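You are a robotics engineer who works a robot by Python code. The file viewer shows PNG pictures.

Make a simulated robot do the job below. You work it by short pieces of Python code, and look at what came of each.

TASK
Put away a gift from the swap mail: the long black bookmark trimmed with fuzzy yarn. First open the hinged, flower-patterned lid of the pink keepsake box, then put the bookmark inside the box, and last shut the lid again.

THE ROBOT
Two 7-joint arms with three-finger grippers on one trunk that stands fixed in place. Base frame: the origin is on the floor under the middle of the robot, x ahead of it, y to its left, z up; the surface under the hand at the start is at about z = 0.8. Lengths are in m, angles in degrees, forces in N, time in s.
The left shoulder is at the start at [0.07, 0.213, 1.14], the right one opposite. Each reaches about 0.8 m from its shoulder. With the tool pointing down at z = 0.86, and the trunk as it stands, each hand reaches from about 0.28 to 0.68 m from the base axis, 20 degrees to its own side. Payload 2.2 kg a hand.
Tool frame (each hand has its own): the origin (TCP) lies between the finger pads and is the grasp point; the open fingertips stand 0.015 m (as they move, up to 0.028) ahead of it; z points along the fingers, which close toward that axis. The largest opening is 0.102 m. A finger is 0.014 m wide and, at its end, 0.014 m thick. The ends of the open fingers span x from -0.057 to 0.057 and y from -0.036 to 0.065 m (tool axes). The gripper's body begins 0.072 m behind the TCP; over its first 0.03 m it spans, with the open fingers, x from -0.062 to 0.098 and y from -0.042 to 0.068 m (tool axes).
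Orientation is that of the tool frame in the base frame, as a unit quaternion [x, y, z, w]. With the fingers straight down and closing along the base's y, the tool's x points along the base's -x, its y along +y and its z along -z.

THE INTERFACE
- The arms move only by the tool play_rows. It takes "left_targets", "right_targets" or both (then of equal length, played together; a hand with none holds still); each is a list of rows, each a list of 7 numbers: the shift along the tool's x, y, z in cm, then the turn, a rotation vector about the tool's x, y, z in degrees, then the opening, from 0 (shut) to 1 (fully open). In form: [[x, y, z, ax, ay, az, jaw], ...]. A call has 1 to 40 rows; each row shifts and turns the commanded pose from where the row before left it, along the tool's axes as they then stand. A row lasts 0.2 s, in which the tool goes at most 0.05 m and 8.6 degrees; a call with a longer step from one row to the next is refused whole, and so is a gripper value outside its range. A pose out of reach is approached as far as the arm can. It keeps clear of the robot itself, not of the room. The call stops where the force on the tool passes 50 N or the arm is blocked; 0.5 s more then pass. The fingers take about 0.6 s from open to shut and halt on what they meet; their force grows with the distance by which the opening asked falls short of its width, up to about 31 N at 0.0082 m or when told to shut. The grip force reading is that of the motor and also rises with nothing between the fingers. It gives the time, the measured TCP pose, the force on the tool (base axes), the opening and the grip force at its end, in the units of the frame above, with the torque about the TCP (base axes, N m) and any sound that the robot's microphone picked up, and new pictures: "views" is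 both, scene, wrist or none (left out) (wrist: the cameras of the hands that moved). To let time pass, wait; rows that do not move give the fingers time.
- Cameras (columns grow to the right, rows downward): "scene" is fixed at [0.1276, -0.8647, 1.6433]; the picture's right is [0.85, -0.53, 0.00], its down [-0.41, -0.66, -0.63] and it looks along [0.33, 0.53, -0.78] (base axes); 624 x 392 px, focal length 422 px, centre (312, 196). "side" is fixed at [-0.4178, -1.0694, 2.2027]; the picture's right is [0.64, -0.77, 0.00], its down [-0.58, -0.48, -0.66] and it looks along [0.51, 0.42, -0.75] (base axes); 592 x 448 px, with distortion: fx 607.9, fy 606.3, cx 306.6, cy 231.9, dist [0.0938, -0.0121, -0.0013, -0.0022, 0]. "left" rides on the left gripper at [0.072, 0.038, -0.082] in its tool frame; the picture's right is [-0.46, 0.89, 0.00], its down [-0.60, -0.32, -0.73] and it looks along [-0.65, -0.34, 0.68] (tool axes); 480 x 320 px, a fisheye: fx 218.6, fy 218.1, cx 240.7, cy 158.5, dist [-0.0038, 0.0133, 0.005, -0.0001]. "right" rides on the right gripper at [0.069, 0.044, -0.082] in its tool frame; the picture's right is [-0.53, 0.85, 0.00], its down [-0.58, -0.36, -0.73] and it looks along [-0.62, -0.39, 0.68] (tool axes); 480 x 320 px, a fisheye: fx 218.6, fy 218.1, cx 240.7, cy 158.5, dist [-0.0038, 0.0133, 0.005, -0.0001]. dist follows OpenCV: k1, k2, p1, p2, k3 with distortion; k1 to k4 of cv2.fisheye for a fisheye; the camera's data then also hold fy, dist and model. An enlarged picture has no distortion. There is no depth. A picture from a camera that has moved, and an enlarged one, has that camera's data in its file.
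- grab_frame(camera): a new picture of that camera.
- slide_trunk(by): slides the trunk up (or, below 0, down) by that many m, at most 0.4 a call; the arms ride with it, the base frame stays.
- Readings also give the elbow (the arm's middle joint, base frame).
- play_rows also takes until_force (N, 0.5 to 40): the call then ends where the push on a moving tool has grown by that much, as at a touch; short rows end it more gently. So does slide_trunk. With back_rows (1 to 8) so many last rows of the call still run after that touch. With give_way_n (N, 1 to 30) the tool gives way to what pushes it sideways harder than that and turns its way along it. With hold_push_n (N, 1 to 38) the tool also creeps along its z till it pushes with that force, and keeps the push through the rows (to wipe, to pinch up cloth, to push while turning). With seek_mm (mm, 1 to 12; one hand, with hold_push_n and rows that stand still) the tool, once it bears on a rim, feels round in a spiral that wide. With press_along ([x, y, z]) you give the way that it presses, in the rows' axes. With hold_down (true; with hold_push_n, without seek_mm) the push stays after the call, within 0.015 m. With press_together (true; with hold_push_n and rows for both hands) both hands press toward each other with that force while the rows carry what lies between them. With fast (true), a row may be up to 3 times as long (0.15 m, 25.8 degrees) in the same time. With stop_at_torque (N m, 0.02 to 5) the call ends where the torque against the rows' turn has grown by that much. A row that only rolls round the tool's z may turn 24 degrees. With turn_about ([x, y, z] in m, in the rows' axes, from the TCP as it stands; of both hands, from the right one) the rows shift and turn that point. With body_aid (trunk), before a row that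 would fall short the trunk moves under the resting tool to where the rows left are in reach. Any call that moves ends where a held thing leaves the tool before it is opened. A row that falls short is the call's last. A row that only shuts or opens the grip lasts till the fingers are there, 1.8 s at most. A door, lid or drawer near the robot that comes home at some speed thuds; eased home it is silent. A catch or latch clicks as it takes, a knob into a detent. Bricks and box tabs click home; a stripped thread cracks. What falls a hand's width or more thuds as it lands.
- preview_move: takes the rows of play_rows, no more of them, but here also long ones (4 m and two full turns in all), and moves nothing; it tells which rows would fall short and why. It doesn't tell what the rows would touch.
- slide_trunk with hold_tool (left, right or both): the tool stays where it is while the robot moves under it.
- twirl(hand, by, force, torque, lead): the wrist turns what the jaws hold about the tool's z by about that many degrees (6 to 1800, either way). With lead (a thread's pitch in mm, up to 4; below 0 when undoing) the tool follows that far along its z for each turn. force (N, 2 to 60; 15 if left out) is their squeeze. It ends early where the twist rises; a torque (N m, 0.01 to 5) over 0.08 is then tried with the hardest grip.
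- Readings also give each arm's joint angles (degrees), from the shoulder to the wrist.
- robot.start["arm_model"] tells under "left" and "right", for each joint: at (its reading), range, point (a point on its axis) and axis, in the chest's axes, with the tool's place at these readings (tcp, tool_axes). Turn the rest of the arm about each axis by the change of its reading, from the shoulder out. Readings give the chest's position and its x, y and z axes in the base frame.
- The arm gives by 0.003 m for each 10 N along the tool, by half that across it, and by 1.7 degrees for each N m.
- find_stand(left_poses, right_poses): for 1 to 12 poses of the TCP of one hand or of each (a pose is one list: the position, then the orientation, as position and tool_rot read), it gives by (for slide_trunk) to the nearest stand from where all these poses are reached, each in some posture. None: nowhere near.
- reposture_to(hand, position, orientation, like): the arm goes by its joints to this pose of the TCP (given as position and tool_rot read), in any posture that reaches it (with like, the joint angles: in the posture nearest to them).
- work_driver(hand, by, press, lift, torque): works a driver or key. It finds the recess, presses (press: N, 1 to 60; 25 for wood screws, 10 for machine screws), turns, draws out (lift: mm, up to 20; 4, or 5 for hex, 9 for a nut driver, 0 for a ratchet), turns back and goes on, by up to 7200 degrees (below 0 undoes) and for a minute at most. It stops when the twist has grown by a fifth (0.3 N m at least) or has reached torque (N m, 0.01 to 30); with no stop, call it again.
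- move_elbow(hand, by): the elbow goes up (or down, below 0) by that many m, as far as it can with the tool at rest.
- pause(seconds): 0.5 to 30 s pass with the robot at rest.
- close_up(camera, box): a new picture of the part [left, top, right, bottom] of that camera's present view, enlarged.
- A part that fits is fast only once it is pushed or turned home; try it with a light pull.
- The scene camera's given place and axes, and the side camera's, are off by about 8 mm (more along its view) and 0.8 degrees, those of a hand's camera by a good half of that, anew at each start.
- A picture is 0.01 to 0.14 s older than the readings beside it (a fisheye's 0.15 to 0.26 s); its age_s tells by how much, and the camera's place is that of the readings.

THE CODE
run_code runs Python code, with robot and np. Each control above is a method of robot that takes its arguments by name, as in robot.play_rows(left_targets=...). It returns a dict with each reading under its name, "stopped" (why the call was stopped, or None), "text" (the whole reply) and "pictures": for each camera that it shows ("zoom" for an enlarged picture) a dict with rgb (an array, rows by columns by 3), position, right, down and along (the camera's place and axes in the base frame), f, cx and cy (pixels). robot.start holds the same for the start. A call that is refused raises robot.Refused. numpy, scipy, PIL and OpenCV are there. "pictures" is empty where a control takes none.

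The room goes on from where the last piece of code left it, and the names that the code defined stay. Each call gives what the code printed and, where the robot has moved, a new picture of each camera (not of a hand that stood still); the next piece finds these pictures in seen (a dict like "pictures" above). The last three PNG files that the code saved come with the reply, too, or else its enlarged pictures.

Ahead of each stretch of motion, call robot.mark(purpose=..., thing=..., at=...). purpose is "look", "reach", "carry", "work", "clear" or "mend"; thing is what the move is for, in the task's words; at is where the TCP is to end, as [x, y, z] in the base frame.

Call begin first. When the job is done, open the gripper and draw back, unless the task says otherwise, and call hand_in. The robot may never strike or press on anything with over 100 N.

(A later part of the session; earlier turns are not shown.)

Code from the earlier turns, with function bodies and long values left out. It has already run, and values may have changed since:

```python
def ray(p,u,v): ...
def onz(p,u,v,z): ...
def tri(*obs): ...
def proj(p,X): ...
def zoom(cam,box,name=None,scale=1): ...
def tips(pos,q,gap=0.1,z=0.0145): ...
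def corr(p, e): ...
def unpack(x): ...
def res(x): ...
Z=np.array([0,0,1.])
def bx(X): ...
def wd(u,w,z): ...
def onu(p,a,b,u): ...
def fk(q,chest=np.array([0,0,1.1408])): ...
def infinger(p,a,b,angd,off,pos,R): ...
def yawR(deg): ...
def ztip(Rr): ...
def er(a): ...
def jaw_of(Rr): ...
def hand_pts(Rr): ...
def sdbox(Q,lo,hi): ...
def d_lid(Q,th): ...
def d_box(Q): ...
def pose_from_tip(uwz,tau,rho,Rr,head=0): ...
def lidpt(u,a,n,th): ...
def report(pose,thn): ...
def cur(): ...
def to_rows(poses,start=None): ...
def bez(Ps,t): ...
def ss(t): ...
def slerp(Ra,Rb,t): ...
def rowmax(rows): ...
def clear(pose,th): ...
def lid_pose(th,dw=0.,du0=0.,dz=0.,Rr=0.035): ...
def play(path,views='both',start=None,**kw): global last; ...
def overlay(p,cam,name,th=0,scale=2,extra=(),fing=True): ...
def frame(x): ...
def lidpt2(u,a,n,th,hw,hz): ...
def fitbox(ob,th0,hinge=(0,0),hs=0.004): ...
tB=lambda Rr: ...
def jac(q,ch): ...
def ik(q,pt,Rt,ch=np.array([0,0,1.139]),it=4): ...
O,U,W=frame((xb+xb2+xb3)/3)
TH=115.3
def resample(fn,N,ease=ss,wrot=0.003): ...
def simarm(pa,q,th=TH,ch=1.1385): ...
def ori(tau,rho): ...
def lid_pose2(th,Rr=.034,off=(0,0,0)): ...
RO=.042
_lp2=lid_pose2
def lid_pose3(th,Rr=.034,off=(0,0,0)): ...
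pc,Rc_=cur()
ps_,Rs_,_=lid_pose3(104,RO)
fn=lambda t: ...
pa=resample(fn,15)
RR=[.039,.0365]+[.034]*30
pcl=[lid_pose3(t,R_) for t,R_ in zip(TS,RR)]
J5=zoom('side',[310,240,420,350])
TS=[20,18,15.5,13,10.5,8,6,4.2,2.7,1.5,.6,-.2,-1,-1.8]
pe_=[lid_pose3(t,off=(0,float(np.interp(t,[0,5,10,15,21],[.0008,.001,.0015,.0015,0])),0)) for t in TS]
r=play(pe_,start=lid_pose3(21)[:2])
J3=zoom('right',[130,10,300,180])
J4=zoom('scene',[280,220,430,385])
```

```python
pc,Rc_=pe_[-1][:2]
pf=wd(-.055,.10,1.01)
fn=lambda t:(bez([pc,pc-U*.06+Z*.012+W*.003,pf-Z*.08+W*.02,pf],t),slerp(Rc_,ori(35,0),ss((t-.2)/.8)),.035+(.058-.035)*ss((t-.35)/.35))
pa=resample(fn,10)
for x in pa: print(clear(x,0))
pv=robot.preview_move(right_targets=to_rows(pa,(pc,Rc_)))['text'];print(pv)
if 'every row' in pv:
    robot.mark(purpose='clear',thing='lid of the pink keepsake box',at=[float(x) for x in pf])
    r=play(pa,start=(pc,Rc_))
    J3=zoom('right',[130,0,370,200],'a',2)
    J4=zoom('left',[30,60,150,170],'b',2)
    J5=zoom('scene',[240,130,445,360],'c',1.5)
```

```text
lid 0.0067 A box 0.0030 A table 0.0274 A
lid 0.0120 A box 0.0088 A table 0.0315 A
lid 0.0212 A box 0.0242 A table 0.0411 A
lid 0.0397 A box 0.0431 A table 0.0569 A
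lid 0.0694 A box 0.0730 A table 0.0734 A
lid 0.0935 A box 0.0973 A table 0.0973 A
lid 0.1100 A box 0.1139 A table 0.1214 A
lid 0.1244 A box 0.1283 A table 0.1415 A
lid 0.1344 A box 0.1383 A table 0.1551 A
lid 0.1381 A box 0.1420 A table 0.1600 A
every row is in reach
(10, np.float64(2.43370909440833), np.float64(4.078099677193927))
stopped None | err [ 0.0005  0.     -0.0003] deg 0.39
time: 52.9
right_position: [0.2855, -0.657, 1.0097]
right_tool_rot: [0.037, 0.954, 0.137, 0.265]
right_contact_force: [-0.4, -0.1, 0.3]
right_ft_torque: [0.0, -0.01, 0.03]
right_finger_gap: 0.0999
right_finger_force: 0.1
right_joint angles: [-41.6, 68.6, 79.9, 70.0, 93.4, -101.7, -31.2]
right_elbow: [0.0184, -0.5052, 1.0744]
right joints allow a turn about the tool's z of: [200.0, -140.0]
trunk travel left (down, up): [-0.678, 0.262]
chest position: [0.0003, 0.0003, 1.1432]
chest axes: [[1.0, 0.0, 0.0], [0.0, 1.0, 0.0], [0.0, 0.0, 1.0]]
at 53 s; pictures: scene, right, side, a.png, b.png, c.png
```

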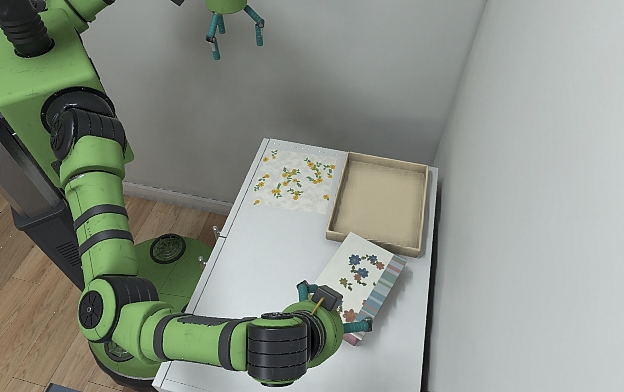

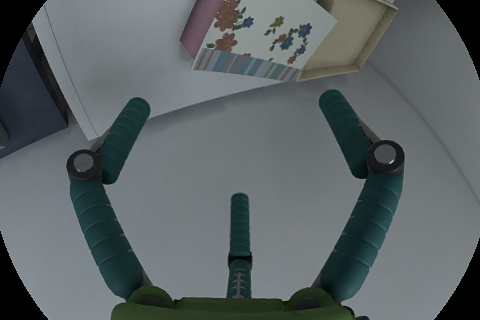

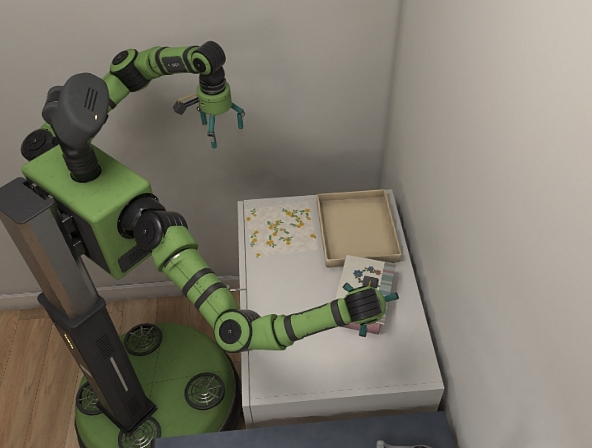

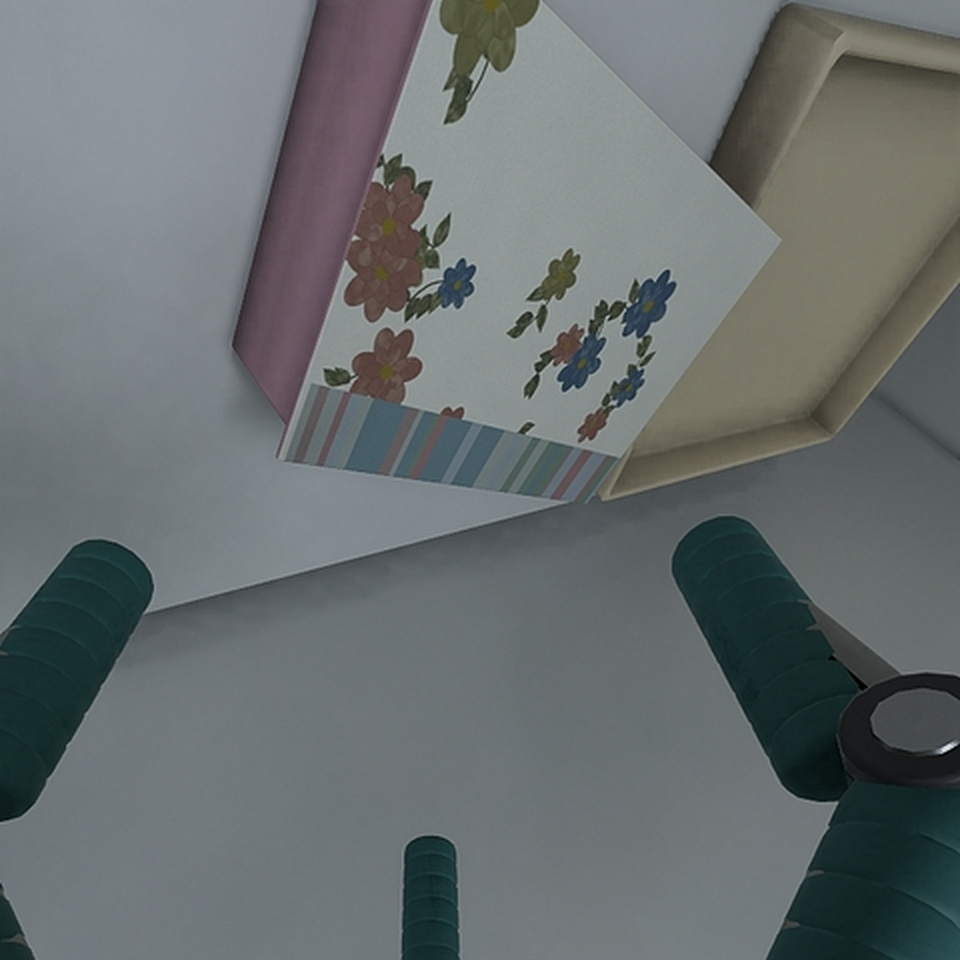

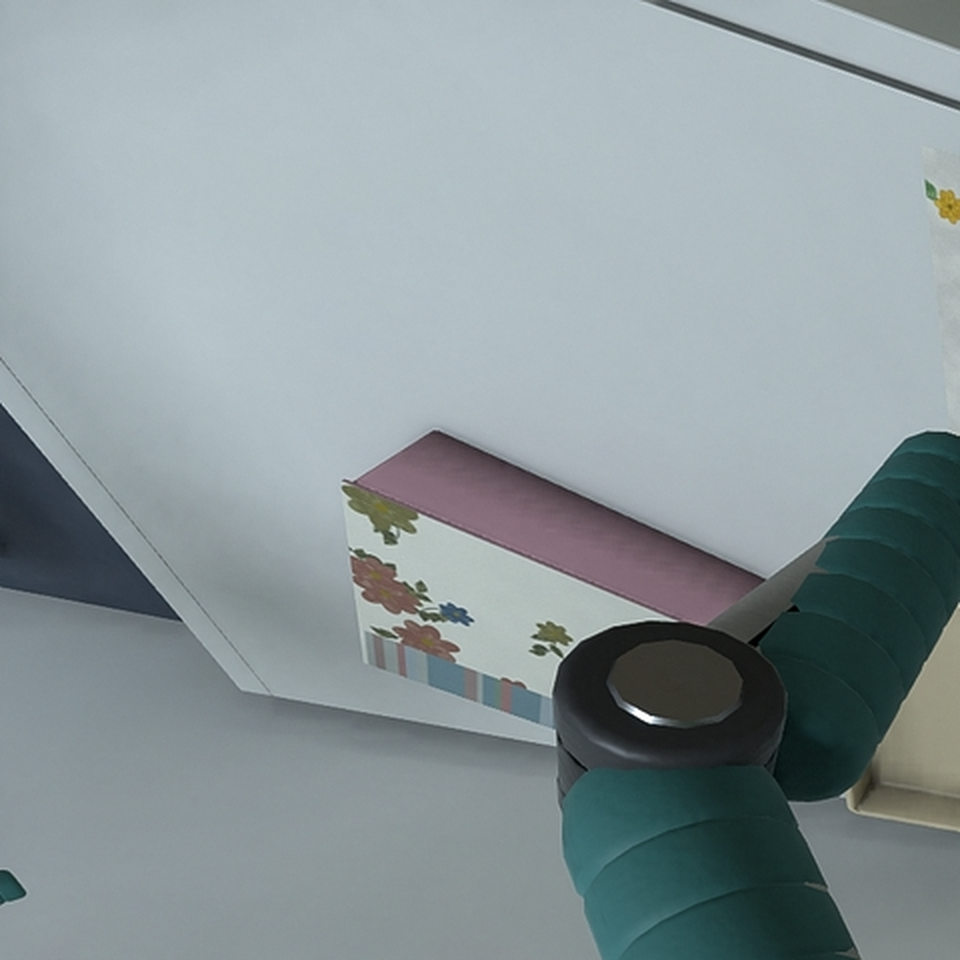

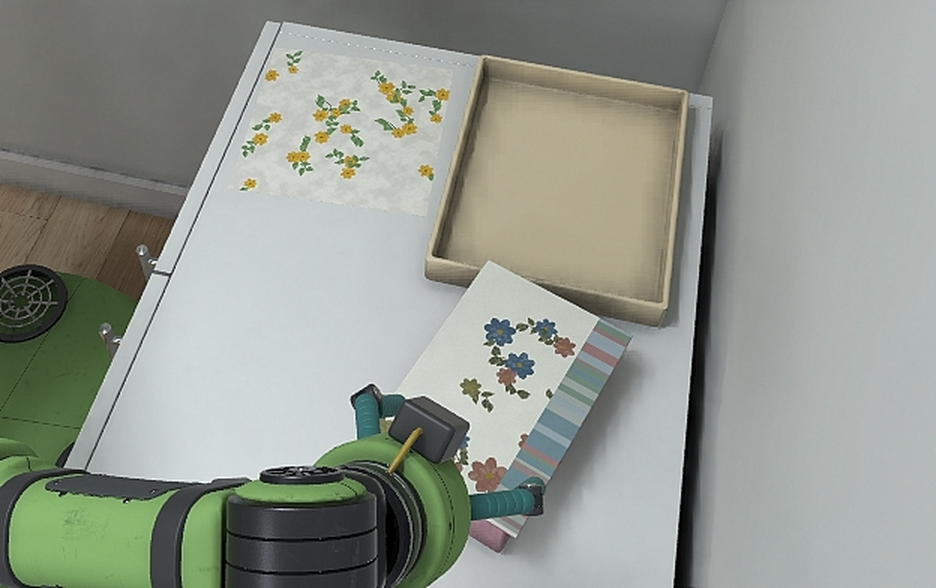

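Request:
hand_in()

```text
Handed in.
```

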